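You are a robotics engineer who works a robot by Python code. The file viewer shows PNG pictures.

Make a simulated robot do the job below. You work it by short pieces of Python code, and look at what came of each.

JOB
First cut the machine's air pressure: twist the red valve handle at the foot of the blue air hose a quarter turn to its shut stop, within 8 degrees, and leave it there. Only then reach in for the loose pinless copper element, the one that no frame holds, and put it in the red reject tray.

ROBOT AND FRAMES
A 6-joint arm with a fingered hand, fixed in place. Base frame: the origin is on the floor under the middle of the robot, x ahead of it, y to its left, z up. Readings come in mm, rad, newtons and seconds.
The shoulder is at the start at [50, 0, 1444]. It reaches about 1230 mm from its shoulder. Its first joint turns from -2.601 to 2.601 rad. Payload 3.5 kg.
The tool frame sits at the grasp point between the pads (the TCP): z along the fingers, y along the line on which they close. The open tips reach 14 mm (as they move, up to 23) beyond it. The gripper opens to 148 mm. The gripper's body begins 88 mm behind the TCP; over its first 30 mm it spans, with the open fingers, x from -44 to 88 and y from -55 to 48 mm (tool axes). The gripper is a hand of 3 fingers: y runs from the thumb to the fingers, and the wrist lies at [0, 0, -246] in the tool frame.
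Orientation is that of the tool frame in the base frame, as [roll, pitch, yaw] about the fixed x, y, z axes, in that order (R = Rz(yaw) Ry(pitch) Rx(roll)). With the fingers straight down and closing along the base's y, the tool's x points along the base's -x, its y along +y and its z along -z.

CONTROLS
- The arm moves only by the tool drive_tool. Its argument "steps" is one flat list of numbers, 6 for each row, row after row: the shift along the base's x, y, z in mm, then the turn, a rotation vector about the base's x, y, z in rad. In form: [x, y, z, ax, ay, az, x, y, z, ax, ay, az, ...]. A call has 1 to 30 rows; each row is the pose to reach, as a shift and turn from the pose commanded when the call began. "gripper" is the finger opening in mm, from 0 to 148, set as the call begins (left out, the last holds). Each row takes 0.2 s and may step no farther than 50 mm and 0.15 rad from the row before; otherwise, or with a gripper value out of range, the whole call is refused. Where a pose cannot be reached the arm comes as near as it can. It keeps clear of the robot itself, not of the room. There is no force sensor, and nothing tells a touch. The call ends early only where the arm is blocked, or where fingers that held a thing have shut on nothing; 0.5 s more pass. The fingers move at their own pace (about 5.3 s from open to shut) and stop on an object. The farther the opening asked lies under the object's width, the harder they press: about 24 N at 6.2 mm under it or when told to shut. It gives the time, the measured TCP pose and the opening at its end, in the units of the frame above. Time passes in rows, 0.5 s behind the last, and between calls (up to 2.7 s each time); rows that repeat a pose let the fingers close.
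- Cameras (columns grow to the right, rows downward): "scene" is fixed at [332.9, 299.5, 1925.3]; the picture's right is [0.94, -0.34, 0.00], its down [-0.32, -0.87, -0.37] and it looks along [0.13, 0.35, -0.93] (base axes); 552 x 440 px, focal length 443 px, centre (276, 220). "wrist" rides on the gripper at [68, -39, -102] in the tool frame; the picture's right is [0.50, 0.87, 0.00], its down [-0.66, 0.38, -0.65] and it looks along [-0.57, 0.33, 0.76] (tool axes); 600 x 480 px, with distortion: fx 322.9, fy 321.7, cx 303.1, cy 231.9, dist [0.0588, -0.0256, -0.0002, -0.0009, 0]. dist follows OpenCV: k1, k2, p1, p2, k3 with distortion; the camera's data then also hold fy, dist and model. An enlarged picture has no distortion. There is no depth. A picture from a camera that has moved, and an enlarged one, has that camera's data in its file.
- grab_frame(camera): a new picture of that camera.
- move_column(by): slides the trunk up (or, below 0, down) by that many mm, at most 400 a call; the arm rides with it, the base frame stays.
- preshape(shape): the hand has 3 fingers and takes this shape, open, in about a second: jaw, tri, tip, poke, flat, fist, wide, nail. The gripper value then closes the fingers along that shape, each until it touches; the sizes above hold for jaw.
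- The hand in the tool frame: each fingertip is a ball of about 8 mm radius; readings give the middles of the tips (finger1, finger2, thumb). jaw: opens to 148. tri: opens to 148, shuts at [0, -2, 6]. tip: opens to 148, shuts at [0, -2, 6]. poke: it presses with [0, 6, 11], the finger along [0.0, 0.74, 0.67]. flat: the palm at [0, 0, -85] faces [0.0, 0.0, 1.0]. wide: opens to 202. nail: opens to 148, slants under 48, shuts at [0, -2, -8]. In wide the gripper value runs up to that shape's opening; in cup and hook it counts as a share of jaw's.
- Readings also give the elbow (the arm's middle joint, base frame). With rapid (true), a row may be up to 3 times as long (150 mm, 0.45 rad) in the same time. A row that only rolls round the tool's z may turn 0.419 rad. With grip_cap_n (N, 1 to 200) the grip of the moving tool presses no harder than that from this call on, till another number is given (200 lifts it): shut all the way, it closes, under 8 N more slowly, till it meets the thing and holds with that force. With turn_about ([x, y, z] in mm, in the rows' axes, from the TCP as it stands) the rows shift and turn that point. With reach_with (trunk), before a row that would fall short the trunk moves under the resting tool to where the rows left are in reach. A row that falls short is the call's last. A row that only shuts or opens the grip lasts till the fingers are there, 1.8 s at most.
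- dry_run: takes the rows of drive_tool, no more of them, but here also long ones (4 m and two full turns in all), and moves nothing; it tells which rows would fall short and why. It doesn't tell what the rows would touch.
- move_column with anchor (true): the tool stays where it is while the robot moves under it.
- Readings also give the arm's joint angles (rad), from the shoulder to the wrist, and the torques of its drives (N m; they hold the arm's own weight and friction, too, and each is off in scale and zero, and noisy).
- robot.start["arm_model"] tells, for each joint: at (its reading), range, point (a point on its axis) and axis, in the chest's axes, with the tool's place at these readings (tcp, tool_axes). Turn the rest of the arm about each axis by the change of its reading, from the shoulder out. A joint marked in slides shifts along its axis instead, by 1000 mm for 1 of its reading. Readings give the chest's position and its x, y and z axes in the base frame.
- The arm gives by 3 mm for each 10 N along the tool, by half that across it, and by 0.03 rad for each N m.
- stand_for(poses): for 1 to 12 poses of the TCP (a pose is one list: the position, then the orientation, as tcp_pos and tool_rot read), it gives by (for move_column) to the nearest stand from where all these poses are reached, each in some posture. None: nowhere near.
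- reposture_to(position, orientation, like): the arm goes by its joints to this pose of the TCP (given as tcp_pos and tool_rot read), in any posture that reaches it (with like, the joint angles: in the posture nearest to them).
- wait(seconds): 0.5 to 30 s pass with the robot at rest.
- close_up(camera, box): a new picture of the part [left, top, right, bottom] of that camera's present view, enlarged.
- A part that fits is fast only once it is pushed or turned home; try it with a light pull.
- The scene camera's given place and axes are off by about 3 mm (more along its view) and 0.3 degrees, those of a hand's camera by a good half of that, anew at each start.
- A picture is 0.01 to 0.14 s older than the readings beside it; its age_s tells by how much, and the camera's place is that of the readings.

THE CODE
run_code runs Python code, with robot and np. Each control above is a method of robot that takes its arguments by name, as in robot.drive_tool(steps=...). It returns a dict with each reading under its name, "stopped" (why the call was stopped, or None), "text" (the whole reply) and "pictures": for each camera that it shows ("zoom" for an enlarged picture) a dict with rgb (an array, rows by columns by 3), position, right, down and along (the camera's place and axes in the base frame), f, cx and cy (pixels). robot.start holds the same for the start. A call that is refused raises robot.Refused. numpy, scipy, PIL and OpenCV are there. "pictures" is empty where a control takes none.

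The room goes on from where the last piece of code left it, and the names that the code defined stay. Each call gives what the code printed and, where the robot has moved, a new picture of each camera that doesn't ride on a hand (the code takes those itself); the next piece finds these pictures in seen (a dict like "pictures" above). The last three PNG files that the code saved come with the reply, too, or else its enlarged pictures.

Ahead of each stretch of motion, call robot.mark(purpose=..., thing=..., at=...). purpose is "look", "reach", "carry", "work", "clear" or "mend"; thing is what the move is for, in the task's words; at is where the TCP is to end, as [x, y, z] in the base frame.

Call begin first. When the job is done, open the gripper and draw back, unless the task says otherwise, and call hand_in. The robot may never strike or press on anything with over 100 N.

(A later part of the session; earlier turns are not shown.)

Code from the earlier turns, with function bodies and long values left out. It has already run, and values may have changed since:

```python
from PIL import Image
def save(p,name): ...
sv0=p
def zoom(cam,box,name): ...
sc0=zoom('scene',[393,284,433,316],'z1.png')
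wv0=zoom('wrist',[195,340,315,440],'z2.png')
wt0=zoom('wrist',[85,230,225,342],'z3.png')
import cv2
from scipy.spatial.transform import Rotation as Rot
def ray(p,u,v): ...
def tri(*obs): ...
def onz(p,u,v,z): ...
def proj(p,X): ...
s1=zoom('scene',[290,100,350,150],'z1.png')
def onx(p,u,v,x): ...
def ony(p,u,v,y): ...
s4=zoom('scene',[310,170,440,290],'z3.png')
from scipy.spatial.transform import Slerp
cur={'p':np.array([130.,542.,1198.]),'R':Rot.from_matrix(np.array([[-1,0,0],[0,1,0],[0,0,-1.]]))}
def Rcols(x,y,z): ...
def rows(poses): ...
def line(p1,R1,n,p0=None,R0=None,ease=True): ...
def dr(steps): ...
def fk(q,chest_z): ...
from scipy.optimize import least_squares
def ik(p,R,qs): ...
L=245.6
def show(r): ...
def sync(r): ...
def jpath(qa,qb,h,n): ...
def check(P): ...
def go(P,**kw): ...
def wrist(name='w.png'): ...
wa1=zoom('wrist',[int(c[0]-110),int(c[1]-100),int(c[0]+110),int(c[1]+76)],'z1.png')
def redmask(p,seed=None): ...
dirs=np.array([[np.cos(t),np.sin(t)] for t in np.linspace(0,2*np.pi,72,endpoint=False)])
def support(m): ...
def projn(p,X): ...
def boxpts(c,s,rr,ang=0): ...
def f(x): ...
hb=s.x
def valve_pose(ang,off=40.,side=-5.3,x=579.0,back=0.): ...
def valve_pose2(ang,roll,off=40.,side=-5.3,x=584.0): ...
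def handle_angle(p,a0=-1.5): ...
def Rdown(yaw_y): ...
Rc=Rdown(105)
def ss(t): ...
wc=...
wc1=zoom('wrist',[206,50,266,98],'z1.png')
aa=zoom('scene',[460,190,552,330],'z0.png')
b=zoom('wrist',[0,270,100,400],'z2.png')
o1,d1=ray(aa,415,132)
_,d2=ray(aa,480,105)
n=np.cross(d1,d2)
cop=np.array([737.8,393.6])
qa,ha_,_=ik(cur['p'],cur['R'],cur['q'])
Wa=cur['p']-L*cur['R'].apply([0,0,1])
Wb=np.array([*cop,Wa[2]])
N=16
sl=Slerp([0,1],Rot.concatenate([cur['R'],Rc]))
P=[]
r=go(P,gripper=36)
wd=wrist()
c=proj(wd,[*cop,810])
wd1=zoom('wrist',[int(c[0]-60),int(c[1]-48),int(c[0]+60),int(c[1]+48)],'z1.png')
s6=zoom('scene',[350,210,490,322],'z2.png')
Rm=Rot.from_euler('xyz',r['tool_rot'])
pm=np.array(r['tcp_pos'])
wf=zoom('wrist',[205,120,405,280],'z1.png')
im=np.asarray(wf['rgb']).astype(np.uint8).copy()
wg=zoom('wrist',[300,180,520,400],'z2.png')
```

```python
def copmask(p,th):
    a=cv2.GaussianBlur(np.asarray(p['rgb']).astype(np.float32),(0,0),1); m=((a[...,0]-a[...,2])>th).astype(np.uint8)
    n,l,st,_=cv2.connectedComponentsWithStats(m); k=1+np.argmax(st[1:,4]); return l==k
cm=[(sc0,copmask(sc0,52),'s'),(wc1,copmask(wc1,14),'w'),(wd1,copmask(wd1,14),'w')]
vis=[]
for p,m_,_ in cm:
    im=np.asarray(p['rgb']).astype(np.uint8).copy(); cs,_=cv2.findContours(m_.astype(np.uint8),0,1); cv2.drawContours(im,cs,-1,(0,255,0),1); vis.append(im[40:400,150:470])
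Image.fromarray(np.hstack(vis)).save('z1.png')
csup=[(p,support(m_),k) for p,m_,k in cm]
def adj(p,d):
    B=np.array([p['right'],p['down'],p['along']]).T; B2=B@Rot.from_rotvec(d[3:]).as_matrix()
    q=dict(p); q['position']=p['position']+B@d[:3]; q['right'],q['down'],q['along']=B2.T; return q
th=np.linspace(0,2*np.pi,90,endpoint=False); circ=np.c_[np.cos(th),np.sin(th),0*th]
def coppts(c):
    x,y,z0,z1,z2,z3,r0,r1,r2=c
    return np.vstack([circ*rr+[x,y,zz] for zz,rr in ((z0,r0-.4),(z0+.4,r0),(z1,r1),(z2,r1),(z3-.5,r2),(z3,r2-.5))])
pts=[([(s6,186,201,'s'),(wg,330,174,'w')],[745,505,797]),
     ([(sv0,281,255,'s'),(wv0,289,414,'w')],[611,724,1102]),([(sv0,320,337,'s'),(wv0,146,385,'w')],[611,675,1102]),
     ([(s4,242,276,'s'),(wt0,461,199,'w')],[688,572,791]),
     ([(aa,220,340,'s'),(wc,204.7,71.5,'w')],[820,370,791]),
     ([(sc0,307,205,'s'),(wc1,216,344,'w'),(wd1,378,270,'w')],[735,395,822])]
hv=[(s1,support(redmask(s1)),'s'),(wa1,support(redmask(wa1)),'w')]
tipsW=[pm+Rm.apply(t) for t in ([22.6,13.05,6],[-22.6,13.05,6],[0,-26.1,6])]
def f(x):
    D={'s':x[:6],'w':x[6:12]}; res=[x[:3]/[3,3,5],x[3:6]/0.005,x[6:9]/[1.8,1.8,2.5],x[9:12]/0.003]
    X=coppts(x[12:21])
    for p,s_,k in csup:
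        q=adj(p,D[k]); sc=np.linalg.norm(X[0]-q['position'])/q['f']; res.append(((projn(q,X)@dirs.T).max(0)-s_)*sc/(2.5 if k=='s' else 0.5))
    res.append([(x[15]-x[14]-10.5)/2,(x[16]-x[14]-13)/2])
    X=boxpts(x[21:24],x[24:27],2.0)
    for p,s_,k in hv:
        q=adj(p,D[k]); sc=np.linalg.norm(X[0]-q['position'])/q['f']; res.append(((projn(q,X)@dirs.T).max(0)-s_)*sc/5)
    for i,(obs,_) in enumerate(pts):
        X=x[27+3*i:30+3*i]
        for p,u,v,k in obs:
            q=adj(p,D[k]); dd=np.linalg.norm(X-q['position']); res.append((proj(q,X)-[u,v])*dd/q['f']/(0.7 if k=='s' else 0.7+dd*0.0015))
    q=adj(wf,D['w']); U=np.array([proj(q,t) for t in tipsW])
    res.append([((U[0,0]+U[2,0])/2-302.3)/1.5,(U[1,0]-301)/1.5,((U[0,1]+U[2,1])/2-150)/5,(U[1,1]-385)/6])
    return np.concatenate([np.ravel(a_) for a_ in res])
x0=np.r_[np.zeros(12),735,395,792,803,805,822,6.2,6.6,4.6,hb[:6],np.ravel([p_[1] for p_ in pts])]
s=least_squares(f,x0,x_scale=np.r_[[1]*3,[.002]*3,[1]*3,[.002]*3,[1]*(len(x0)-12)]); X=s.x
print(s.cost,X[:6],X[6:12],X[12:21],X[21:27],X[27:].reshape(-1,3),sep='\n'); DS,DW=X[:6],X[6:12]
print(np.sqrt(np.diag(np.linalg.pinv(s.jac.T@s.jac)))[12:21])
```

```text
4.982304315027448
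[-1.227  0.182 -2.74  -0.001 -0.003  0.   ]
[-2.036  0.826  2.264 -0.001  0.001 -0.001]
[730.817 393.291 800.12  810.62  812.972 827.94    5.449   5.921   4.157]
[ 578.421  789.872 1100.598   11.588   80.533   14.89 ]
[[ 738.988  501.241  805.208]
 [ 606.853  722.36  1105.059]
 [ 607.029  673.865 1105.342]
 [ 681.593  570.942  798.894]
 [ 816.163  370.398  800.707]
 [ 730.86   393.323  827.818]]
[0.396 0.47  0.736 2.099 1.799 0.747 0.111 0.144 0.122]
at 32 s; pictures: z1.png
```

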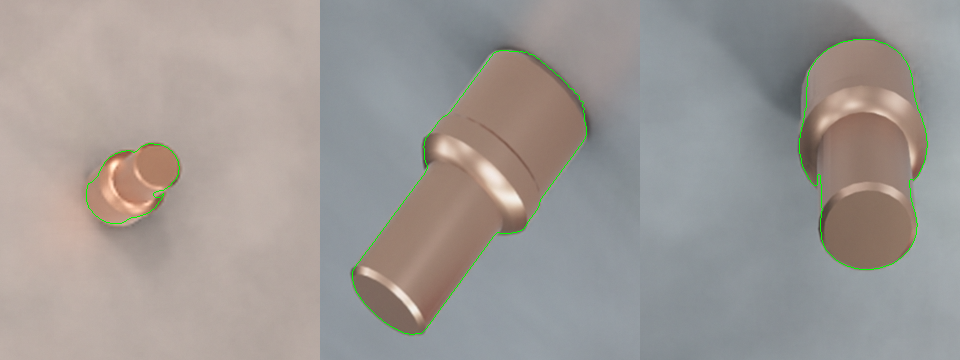

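```python
cop=X[12:14].copy()
robot.mark(purpose='reach',thing='loose pinless copper element',at=[float(cop[0]),float(cop[1]),825.])
r=go(line([cop[0],cop[1],cur['p'][2]],Rc,2))
if np.linalg.norm(np.array(r['tcp_pos'][:2])-cop)<3:
    by=825.3-r['tcp_pos'][2]; r=robot.move_column(by=float(by)); show(r); cur['p'][2]+=by
we=wrist(); we1=zoom('wrist',[205,120,405,280],'z1.png')
for zz in (800,813,828): print(proj(adj(we1,DW),[*cop,zz]))
```

```text
None {'tcp_pos': [732.1, 393.7, 852.2], 'tool_rot': [3.141, 0.005, -2.879], 'finger_gap': 36.2, 'fingertips': [[22.9, 13.0, 5.7], [-23.9, 13.0, 6.7], [0.4, -26.0, 5.7]], 'joint angles': [-0.524, 0.0, 0.182, 0.164, -0.002, -1.566, -1.307], 'joint torques': [-0.49, -0.12, 0.23, 0.1, 0.0, -0.03, 0.03], 'chest position': [-0.2, 0.1, 1098.2]}
err [1.283 0.409 0.704] [ 0.002 -0.005  0.001]
None {'tcp_pos': [731.9, 393.8, 825.0], 'tool_rot': [3.141, 0.005, -2.879], 'finger_gap': 36.2, 'fingertips': [[22.9, 13.0, 5.7], [-23.9, 13.0, 6.7], [0.4, -26.0, 5.7]], 'joint angles': [-0.524, 0.0, 0.182, 0.164, -0.002, -1.566, -1.307], 'joint torques': [0.02, -0.1, 0.14, 0.32, -0.01, -0.02, 0.0], 'chest position': [-0.1, -0.2, 1070.9]}
[301.615 155.506]
[301.944 204.025]
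[302.389 269.556]
at 33 s; pictures: scene, w.png, z1.png
```

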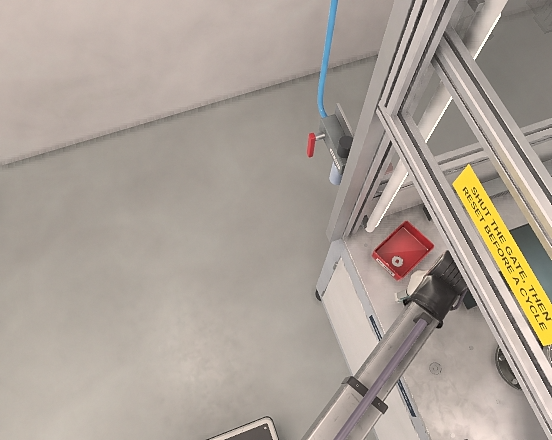

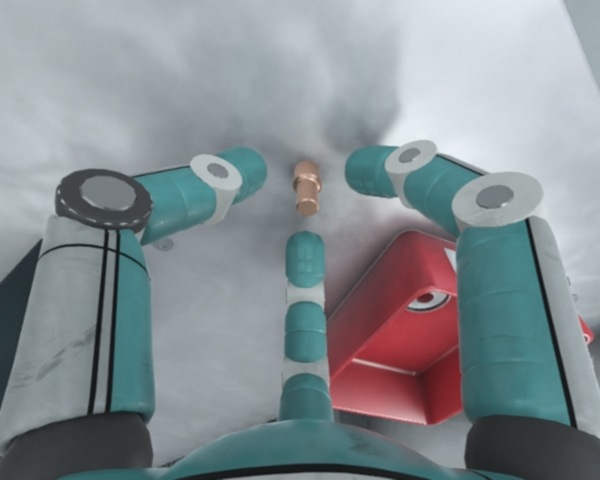

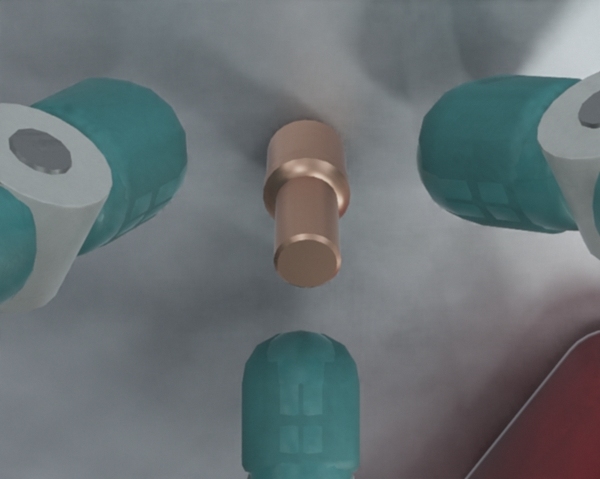

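```python
r=go([(cur['p'],cur['R'])],gripper=0,grip_cap_n=6)
we=wrist(); we1=zoom('wrist',[205,120,405,280],'z1.png')
TR=np.array([onz(adj(s6,DS),*uv,840) for uv in [(93,159),(221,38),(336,139),(203,267)]]); print(TR,TR.mean(0))
print(tri((adj(s6,DS),221,42),(adj(wg,DW),338,444)), onz(adj(s6,DS),186,201,805), onz(adj(s6,DS),208,201,805))
```

```text
None {'tcp_pos': [731.9, 393.9, 825.0], 'tool_rot': [3.141, 0.005, -2.879], 'finger_gap': 4.7, 'fingertips': [[8.1, 5.5, 5.9], [-10.0, 7.0, 5.9], [-0.4, -8.7, 5.3]], 'joint angles': [-0.524, 0.0, 0.182, 0.164, -0.002, -1.566, -1.307], 'joint torques': [-0.02, -0.08, 0.12, -0.14, -0.01, -0.02, 0.0], 'chest position': [-0.1, -0.2, 1071.0]}
err [1.083 0.609 0.404] [ 0.002 -0.005  0.001]
[[681.671 541.446 840.   ]
 [797.848 589.836 840.   ]
 [837.217 499.66  840.   ]
 [717.577 451.631 840.   ]] [758.578 520.643 840.   ]
(array([798.176, 587.56 , 838.192]), [0.8, 0.8]) [739.1   501.242 805.   ] [752.911 496.234 805.   ]
at 35 s; pictures: scene, w.png, z1.png
```

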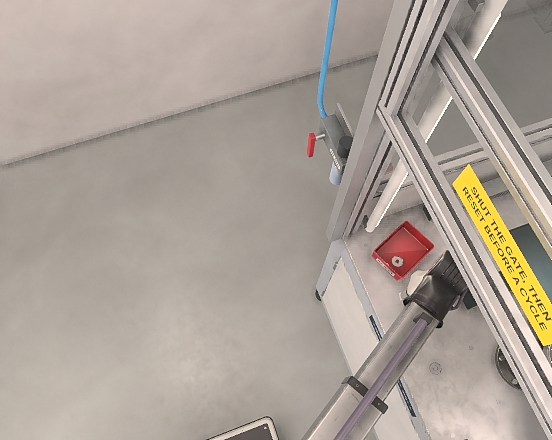

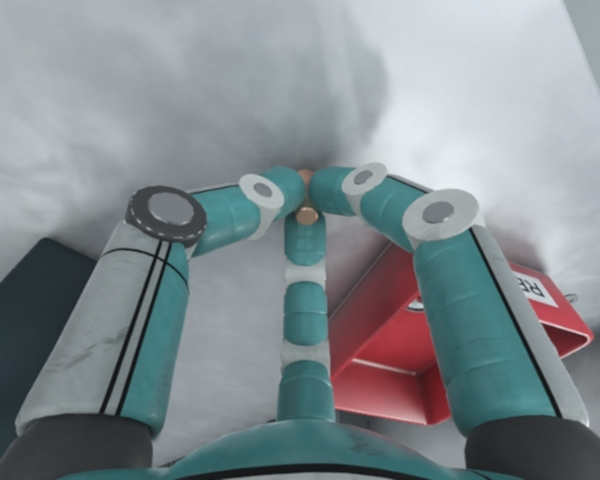

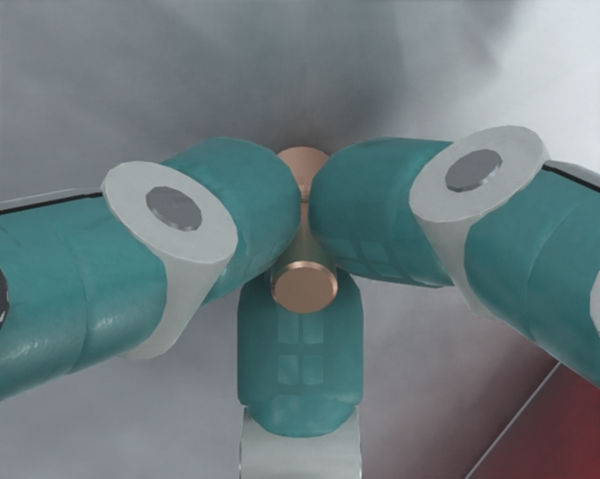

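```python
ua=np.array([np.cos(np.radians(22.3)),np.sin(np.radians(22.3))]); ub=np.array([-ua[1],ua[0]])
tc=TR.mean(0)[:2]; tgt=tc+5*ua+9*ub; print(tgt)
robot.mark(purpose='carry',thing='loose pinless copper element',at=[float(tgt[0]),float(tgt[1]),828.])
r=robot.move_column(by=55); show(r); cur['p'][2]+=55
we1=zoom('wrist',[205,120,405,280],'z1.png')
m_=copmask(we1,14); v_,u_=np.nonzero(m_); print(m_.sum(),u_.mean(),v_.mean())
if r['finger_gap']>3.5 and m_[270:300,285:320].mean()>0.7:
    P=line([tgt[0]-0.8,tgt[1]-0.4,cur['p'][2]],Rdown(112),9); t=dr(rows(P)); print(t)
    if t.startswith('every'):
        r=go(P); wh=wrist(); s7=zoom('scene',[350,190,490,302],'z2.png')
```

```text
[759.789 530.867]
None {'tcp_pos': [733.2, 395.0, 880.5], 'tool_rot': [3.141, 0.005, -2.879], 'finger_gap': 4.6, 'fingertips': [[8.1, 5.5, 5.9], [-10.1, 5.2, 5.6], [0.2, -10.2, 5.8]], 'joint angles': [-0.524, 0.0, 0.182, 0.164, -0.002, -1.566, -1.309], 'joint torques': [-0.22, -0.1, 0.13, 0.22, -0.01, -0.02, 0.0], 'chest position': [0.2, -0.9, 1126.6]}
30745 477.168710359408 409.0252724020166
at 36 s; pictures: scene, z1.png
```

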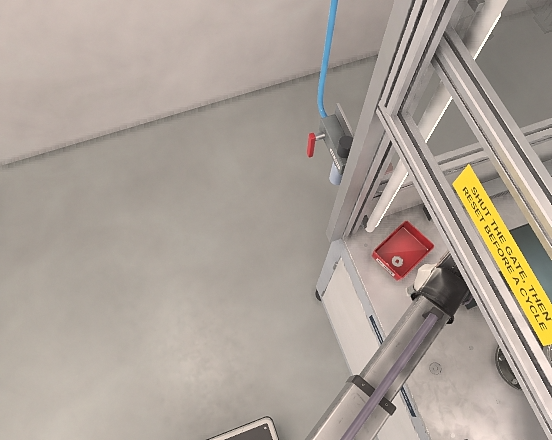

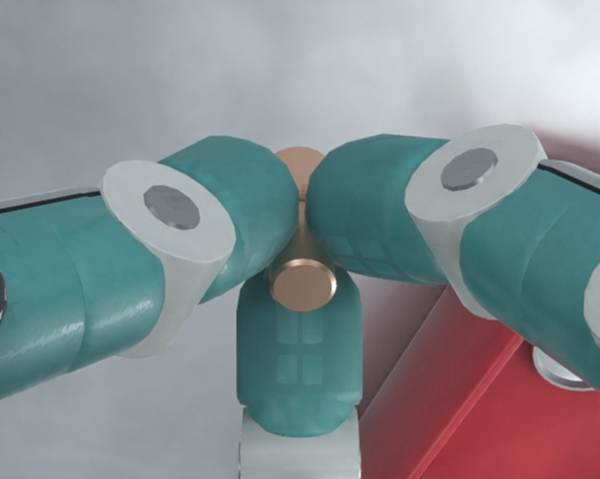

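```python
sync(r)
P=line([tgt[0]-0.5,tgt[1]-0.3,cur['p'][2]],Rdown(112),9); t=dr(rows(P)); print(t)
if t.startswith('every'):
    r=go(P); wh=wrist(); s7=zoom('scene',[350,190,490,302],'z2.png'); we1=zoom('wrist',[205,120,405,280],'z1.png')
    for zz in (803,820,840): print(proj(adj(wh,DW),[*r['tcp_pos'][:2],zz]))
    print([proj(adj(wh,DW),c) for c in TR], proj(adj(wh,DW),[739,501.2,805]))
```

```text
every row is in reach
None {'tcp_pos': [756.6, 530.1, 881.5], 'tool_rot': [3.14, 0.003, -2.764], 'finger_gap': 3.6, 'fingertips': [[8.3, 3.9, 5.8], [-10.4, 6.2, 6.3], [0.2, -10.2, 5.8]], 'joint angles': [-0.642, 0.0, 0.23, 0.213, 0.002, -1.571, -1.306], 'joint torques': [0.16, -0.09, -0.29, -0.27, 0.06, 0.06, 0.02], 'chest position': [0.2, -0.8, 1126.6]}
err [-2.689 -0.467  1.   ] [ 0.003 -0.002 -0.006]
[307.074 127.351]
[307.476 140.687]
[308.032 159.116]
[array([474.401,  72.189]), array([314.46 , 263.003]), array([152.106, 203.305]), array([ 249.927, -102.005])] [299.175  61.978]
at 38 s; pictures: scene, w.png, z2.png, z1.png
```

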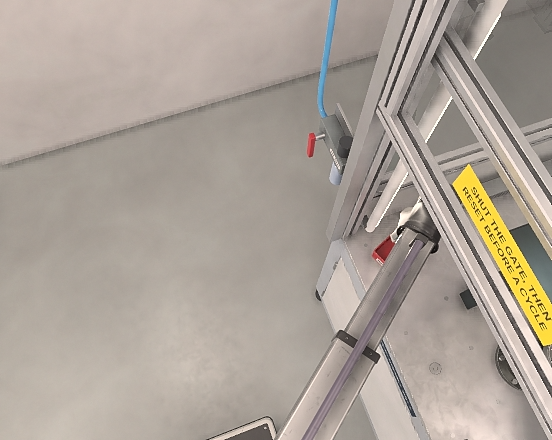

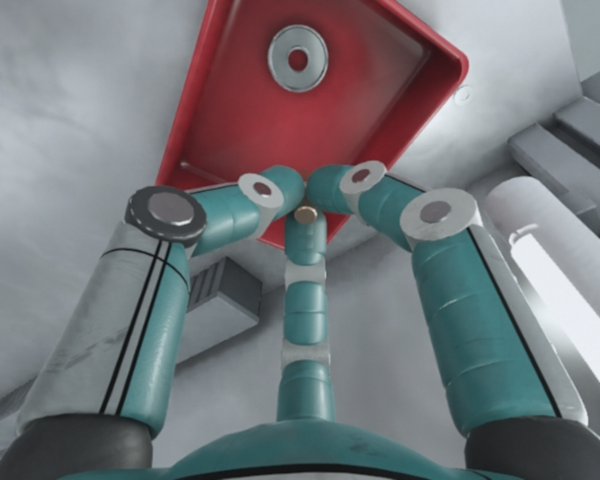

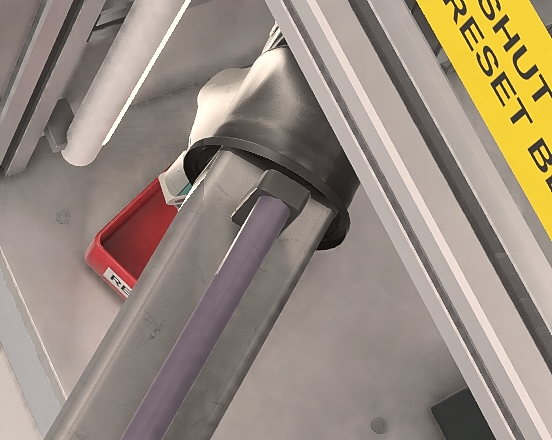

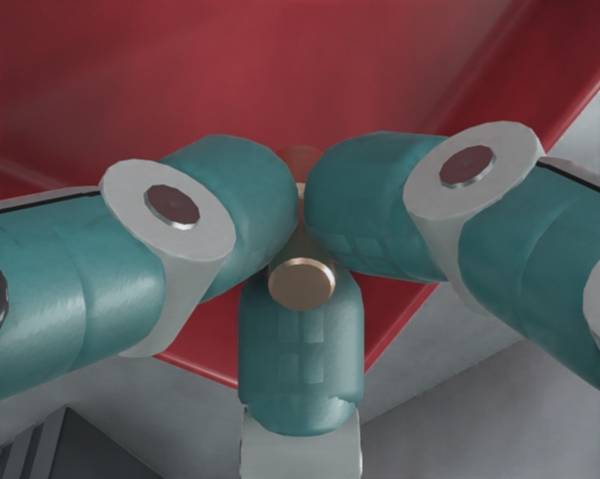

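```python
by=826.8-r['tcp_pos'][2]; r=robot.move_column(by=float(by)); show(r); sync(r)
we1=zoom('wrist',[205,120,405,280],'z1.png')
robot.mark(purpose='clear',thing='loose pinless copper element',at=[float(cur['p'][0]),float(cur['p'][1]),877.])
r=go([(cur['p'],cur['R'])],gripper=22)
wh=wrist(); we2=zoom('wrist',[205,120,405,280],'z2.png')
```

```text
None {'tcp_pos': [757.1, 530.6, 826.2], 'tool_rot': [3.138, 0.005, -2.764], 'finger_gap': 5.5, 'fingertips': [[8.0, 4.7, 4.4], [-10.5, 5.7, 4.9], [0.8, -9.0, 4.7]], 'joint angles': [-0.642, 0.0, 0.23, 0.213, 0.002, -1.569, -1.306], 'joint torques': [-0.38, -0.1, -0.51, -0.5, 0.0, -0.14, 0.0], 'chest position': [-1.6, -0.6, 1071.0]}
None {'tcp_pos': [756.4, 530.0, 825.0], 'tool_rot': [3.14, 0.003, -2.764], 'finger_gap': 24.1, 'fingertips': [[17.3, 8.8, 4.9], [-17.3, 9.8, 6.0], [0.1, -19.3, 5.7]], 'joint angles': [-0.642, 0.0, 0.23, 0.213, 0.002, -1.569, -1.306], 'joint torques': [0.09, -0.07, -0.12, 0.12, -0.01, -0.02, 0.01], 'chest position': [-0.4, -0.7, 1070.8]}
err [-0.7 -0.6 -1.2] [-0.003  0.001 -0.   ]
at 41 s; pictures: scene, z1.png, w.png, z2.png
```

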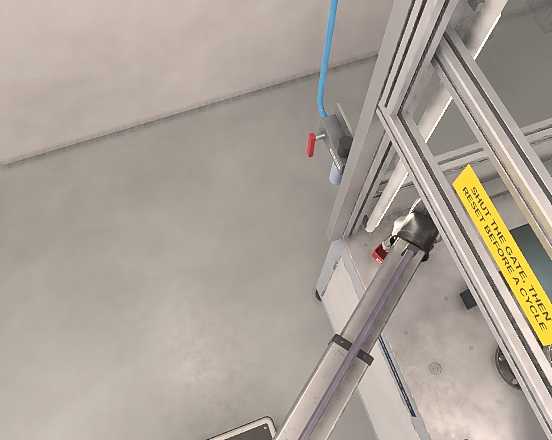

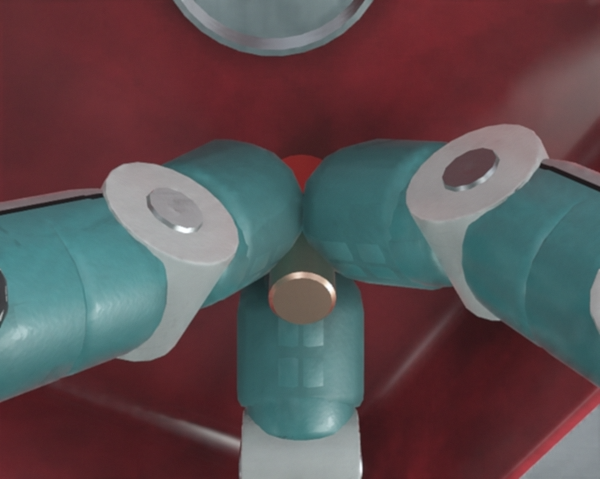

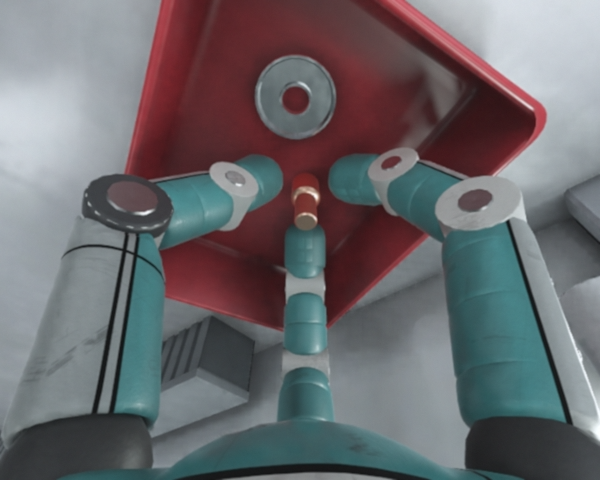

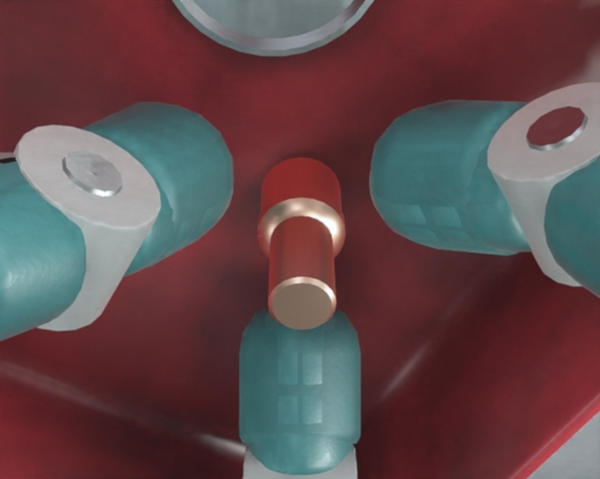

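```python
robot.mark(purpose='clear',thing='red reject tray',at=[460.,308.,880.])
r=robot.move_column(by=55); show(r); sync(r)
P=line([460,308,cur['p'][2]],cur['R'],14); t=dr(rows(P)); print(t,check(P))
if t.startswith('every') and r['tcp_pos'][2]>870:
    r=go(P,gripper=100)
    s8=zoom('scene',[360,215,450,287],'z1.png'); sb=zoom('scene',[265,90,355,162],'z2.png'); print(handle_angle(sb))
    print([proj(adj(s8,DS),c) for c in TR])
```

```text
None {'tcp_pos': [756.7, 528.8, 879.8], 'tool_rot': [3.138, 0.003, -2.764], 'finger_gap': 23.7, 'fingertips': [[17.3, 8.8, 4.9], [-16.0, 10.6, 5.9], [0.1, -19.3, 5.7]], 'joint angles': [-0.642, 0.0, 0.23, 0.213, 0.003, -1.569, -1.306], 'joint torques': [-0.03, -0.09, 0.05, 0.2, -0.01, -0.03, 0.01], 'chest position': [0.0, 0.1, 1126.7]}
every row is in reach [np.float64(32.886876168647426), 0]
None {'tcp_pos': [459.7, 310.0, 880.3], 'tool_rot': [3.138, 0.005, -2.764], 'finger_gap': 97.9, 'fingertips': [[49.5, 29.2, 6.0], [-50.4, 29.7, 6.9], [0.3, -58.0, 6.4]], 'joint angles': [-0.646, 0.0, 0.044, 0.03, 0.003, -1.569, -1.302], 'joint torques': [-0.49, -0.09, 0.0, 0.14, 0.0, -0.11, 0.01], 'chest position': [-0.2, -0.5, 1126.0]}
err [-0.3  2.   0.5] [ 0.001 -0.002 -0.   ]
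(np.float64(-89.17111738846427), array([ 760.329, 1099.709]), np.float64(0.22563620187709196))
[array([ 83.126, 216.845]), array([282.25 ,  28.619]), array([461.12 , 185.704]), array([254.218, 384.818])]
at 46 s; pictures: scene, z1.png, z2.png
```

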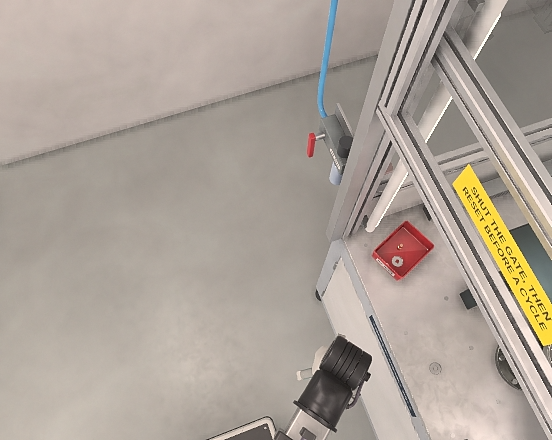

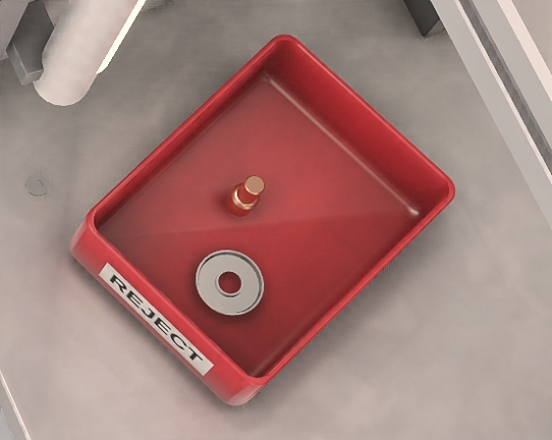

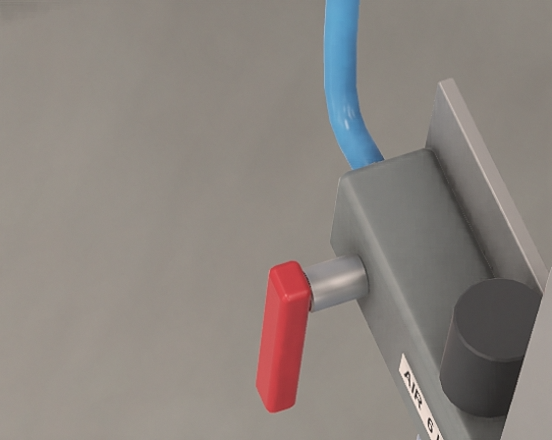

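Request:
hand_in()

```text
Handed in.
```

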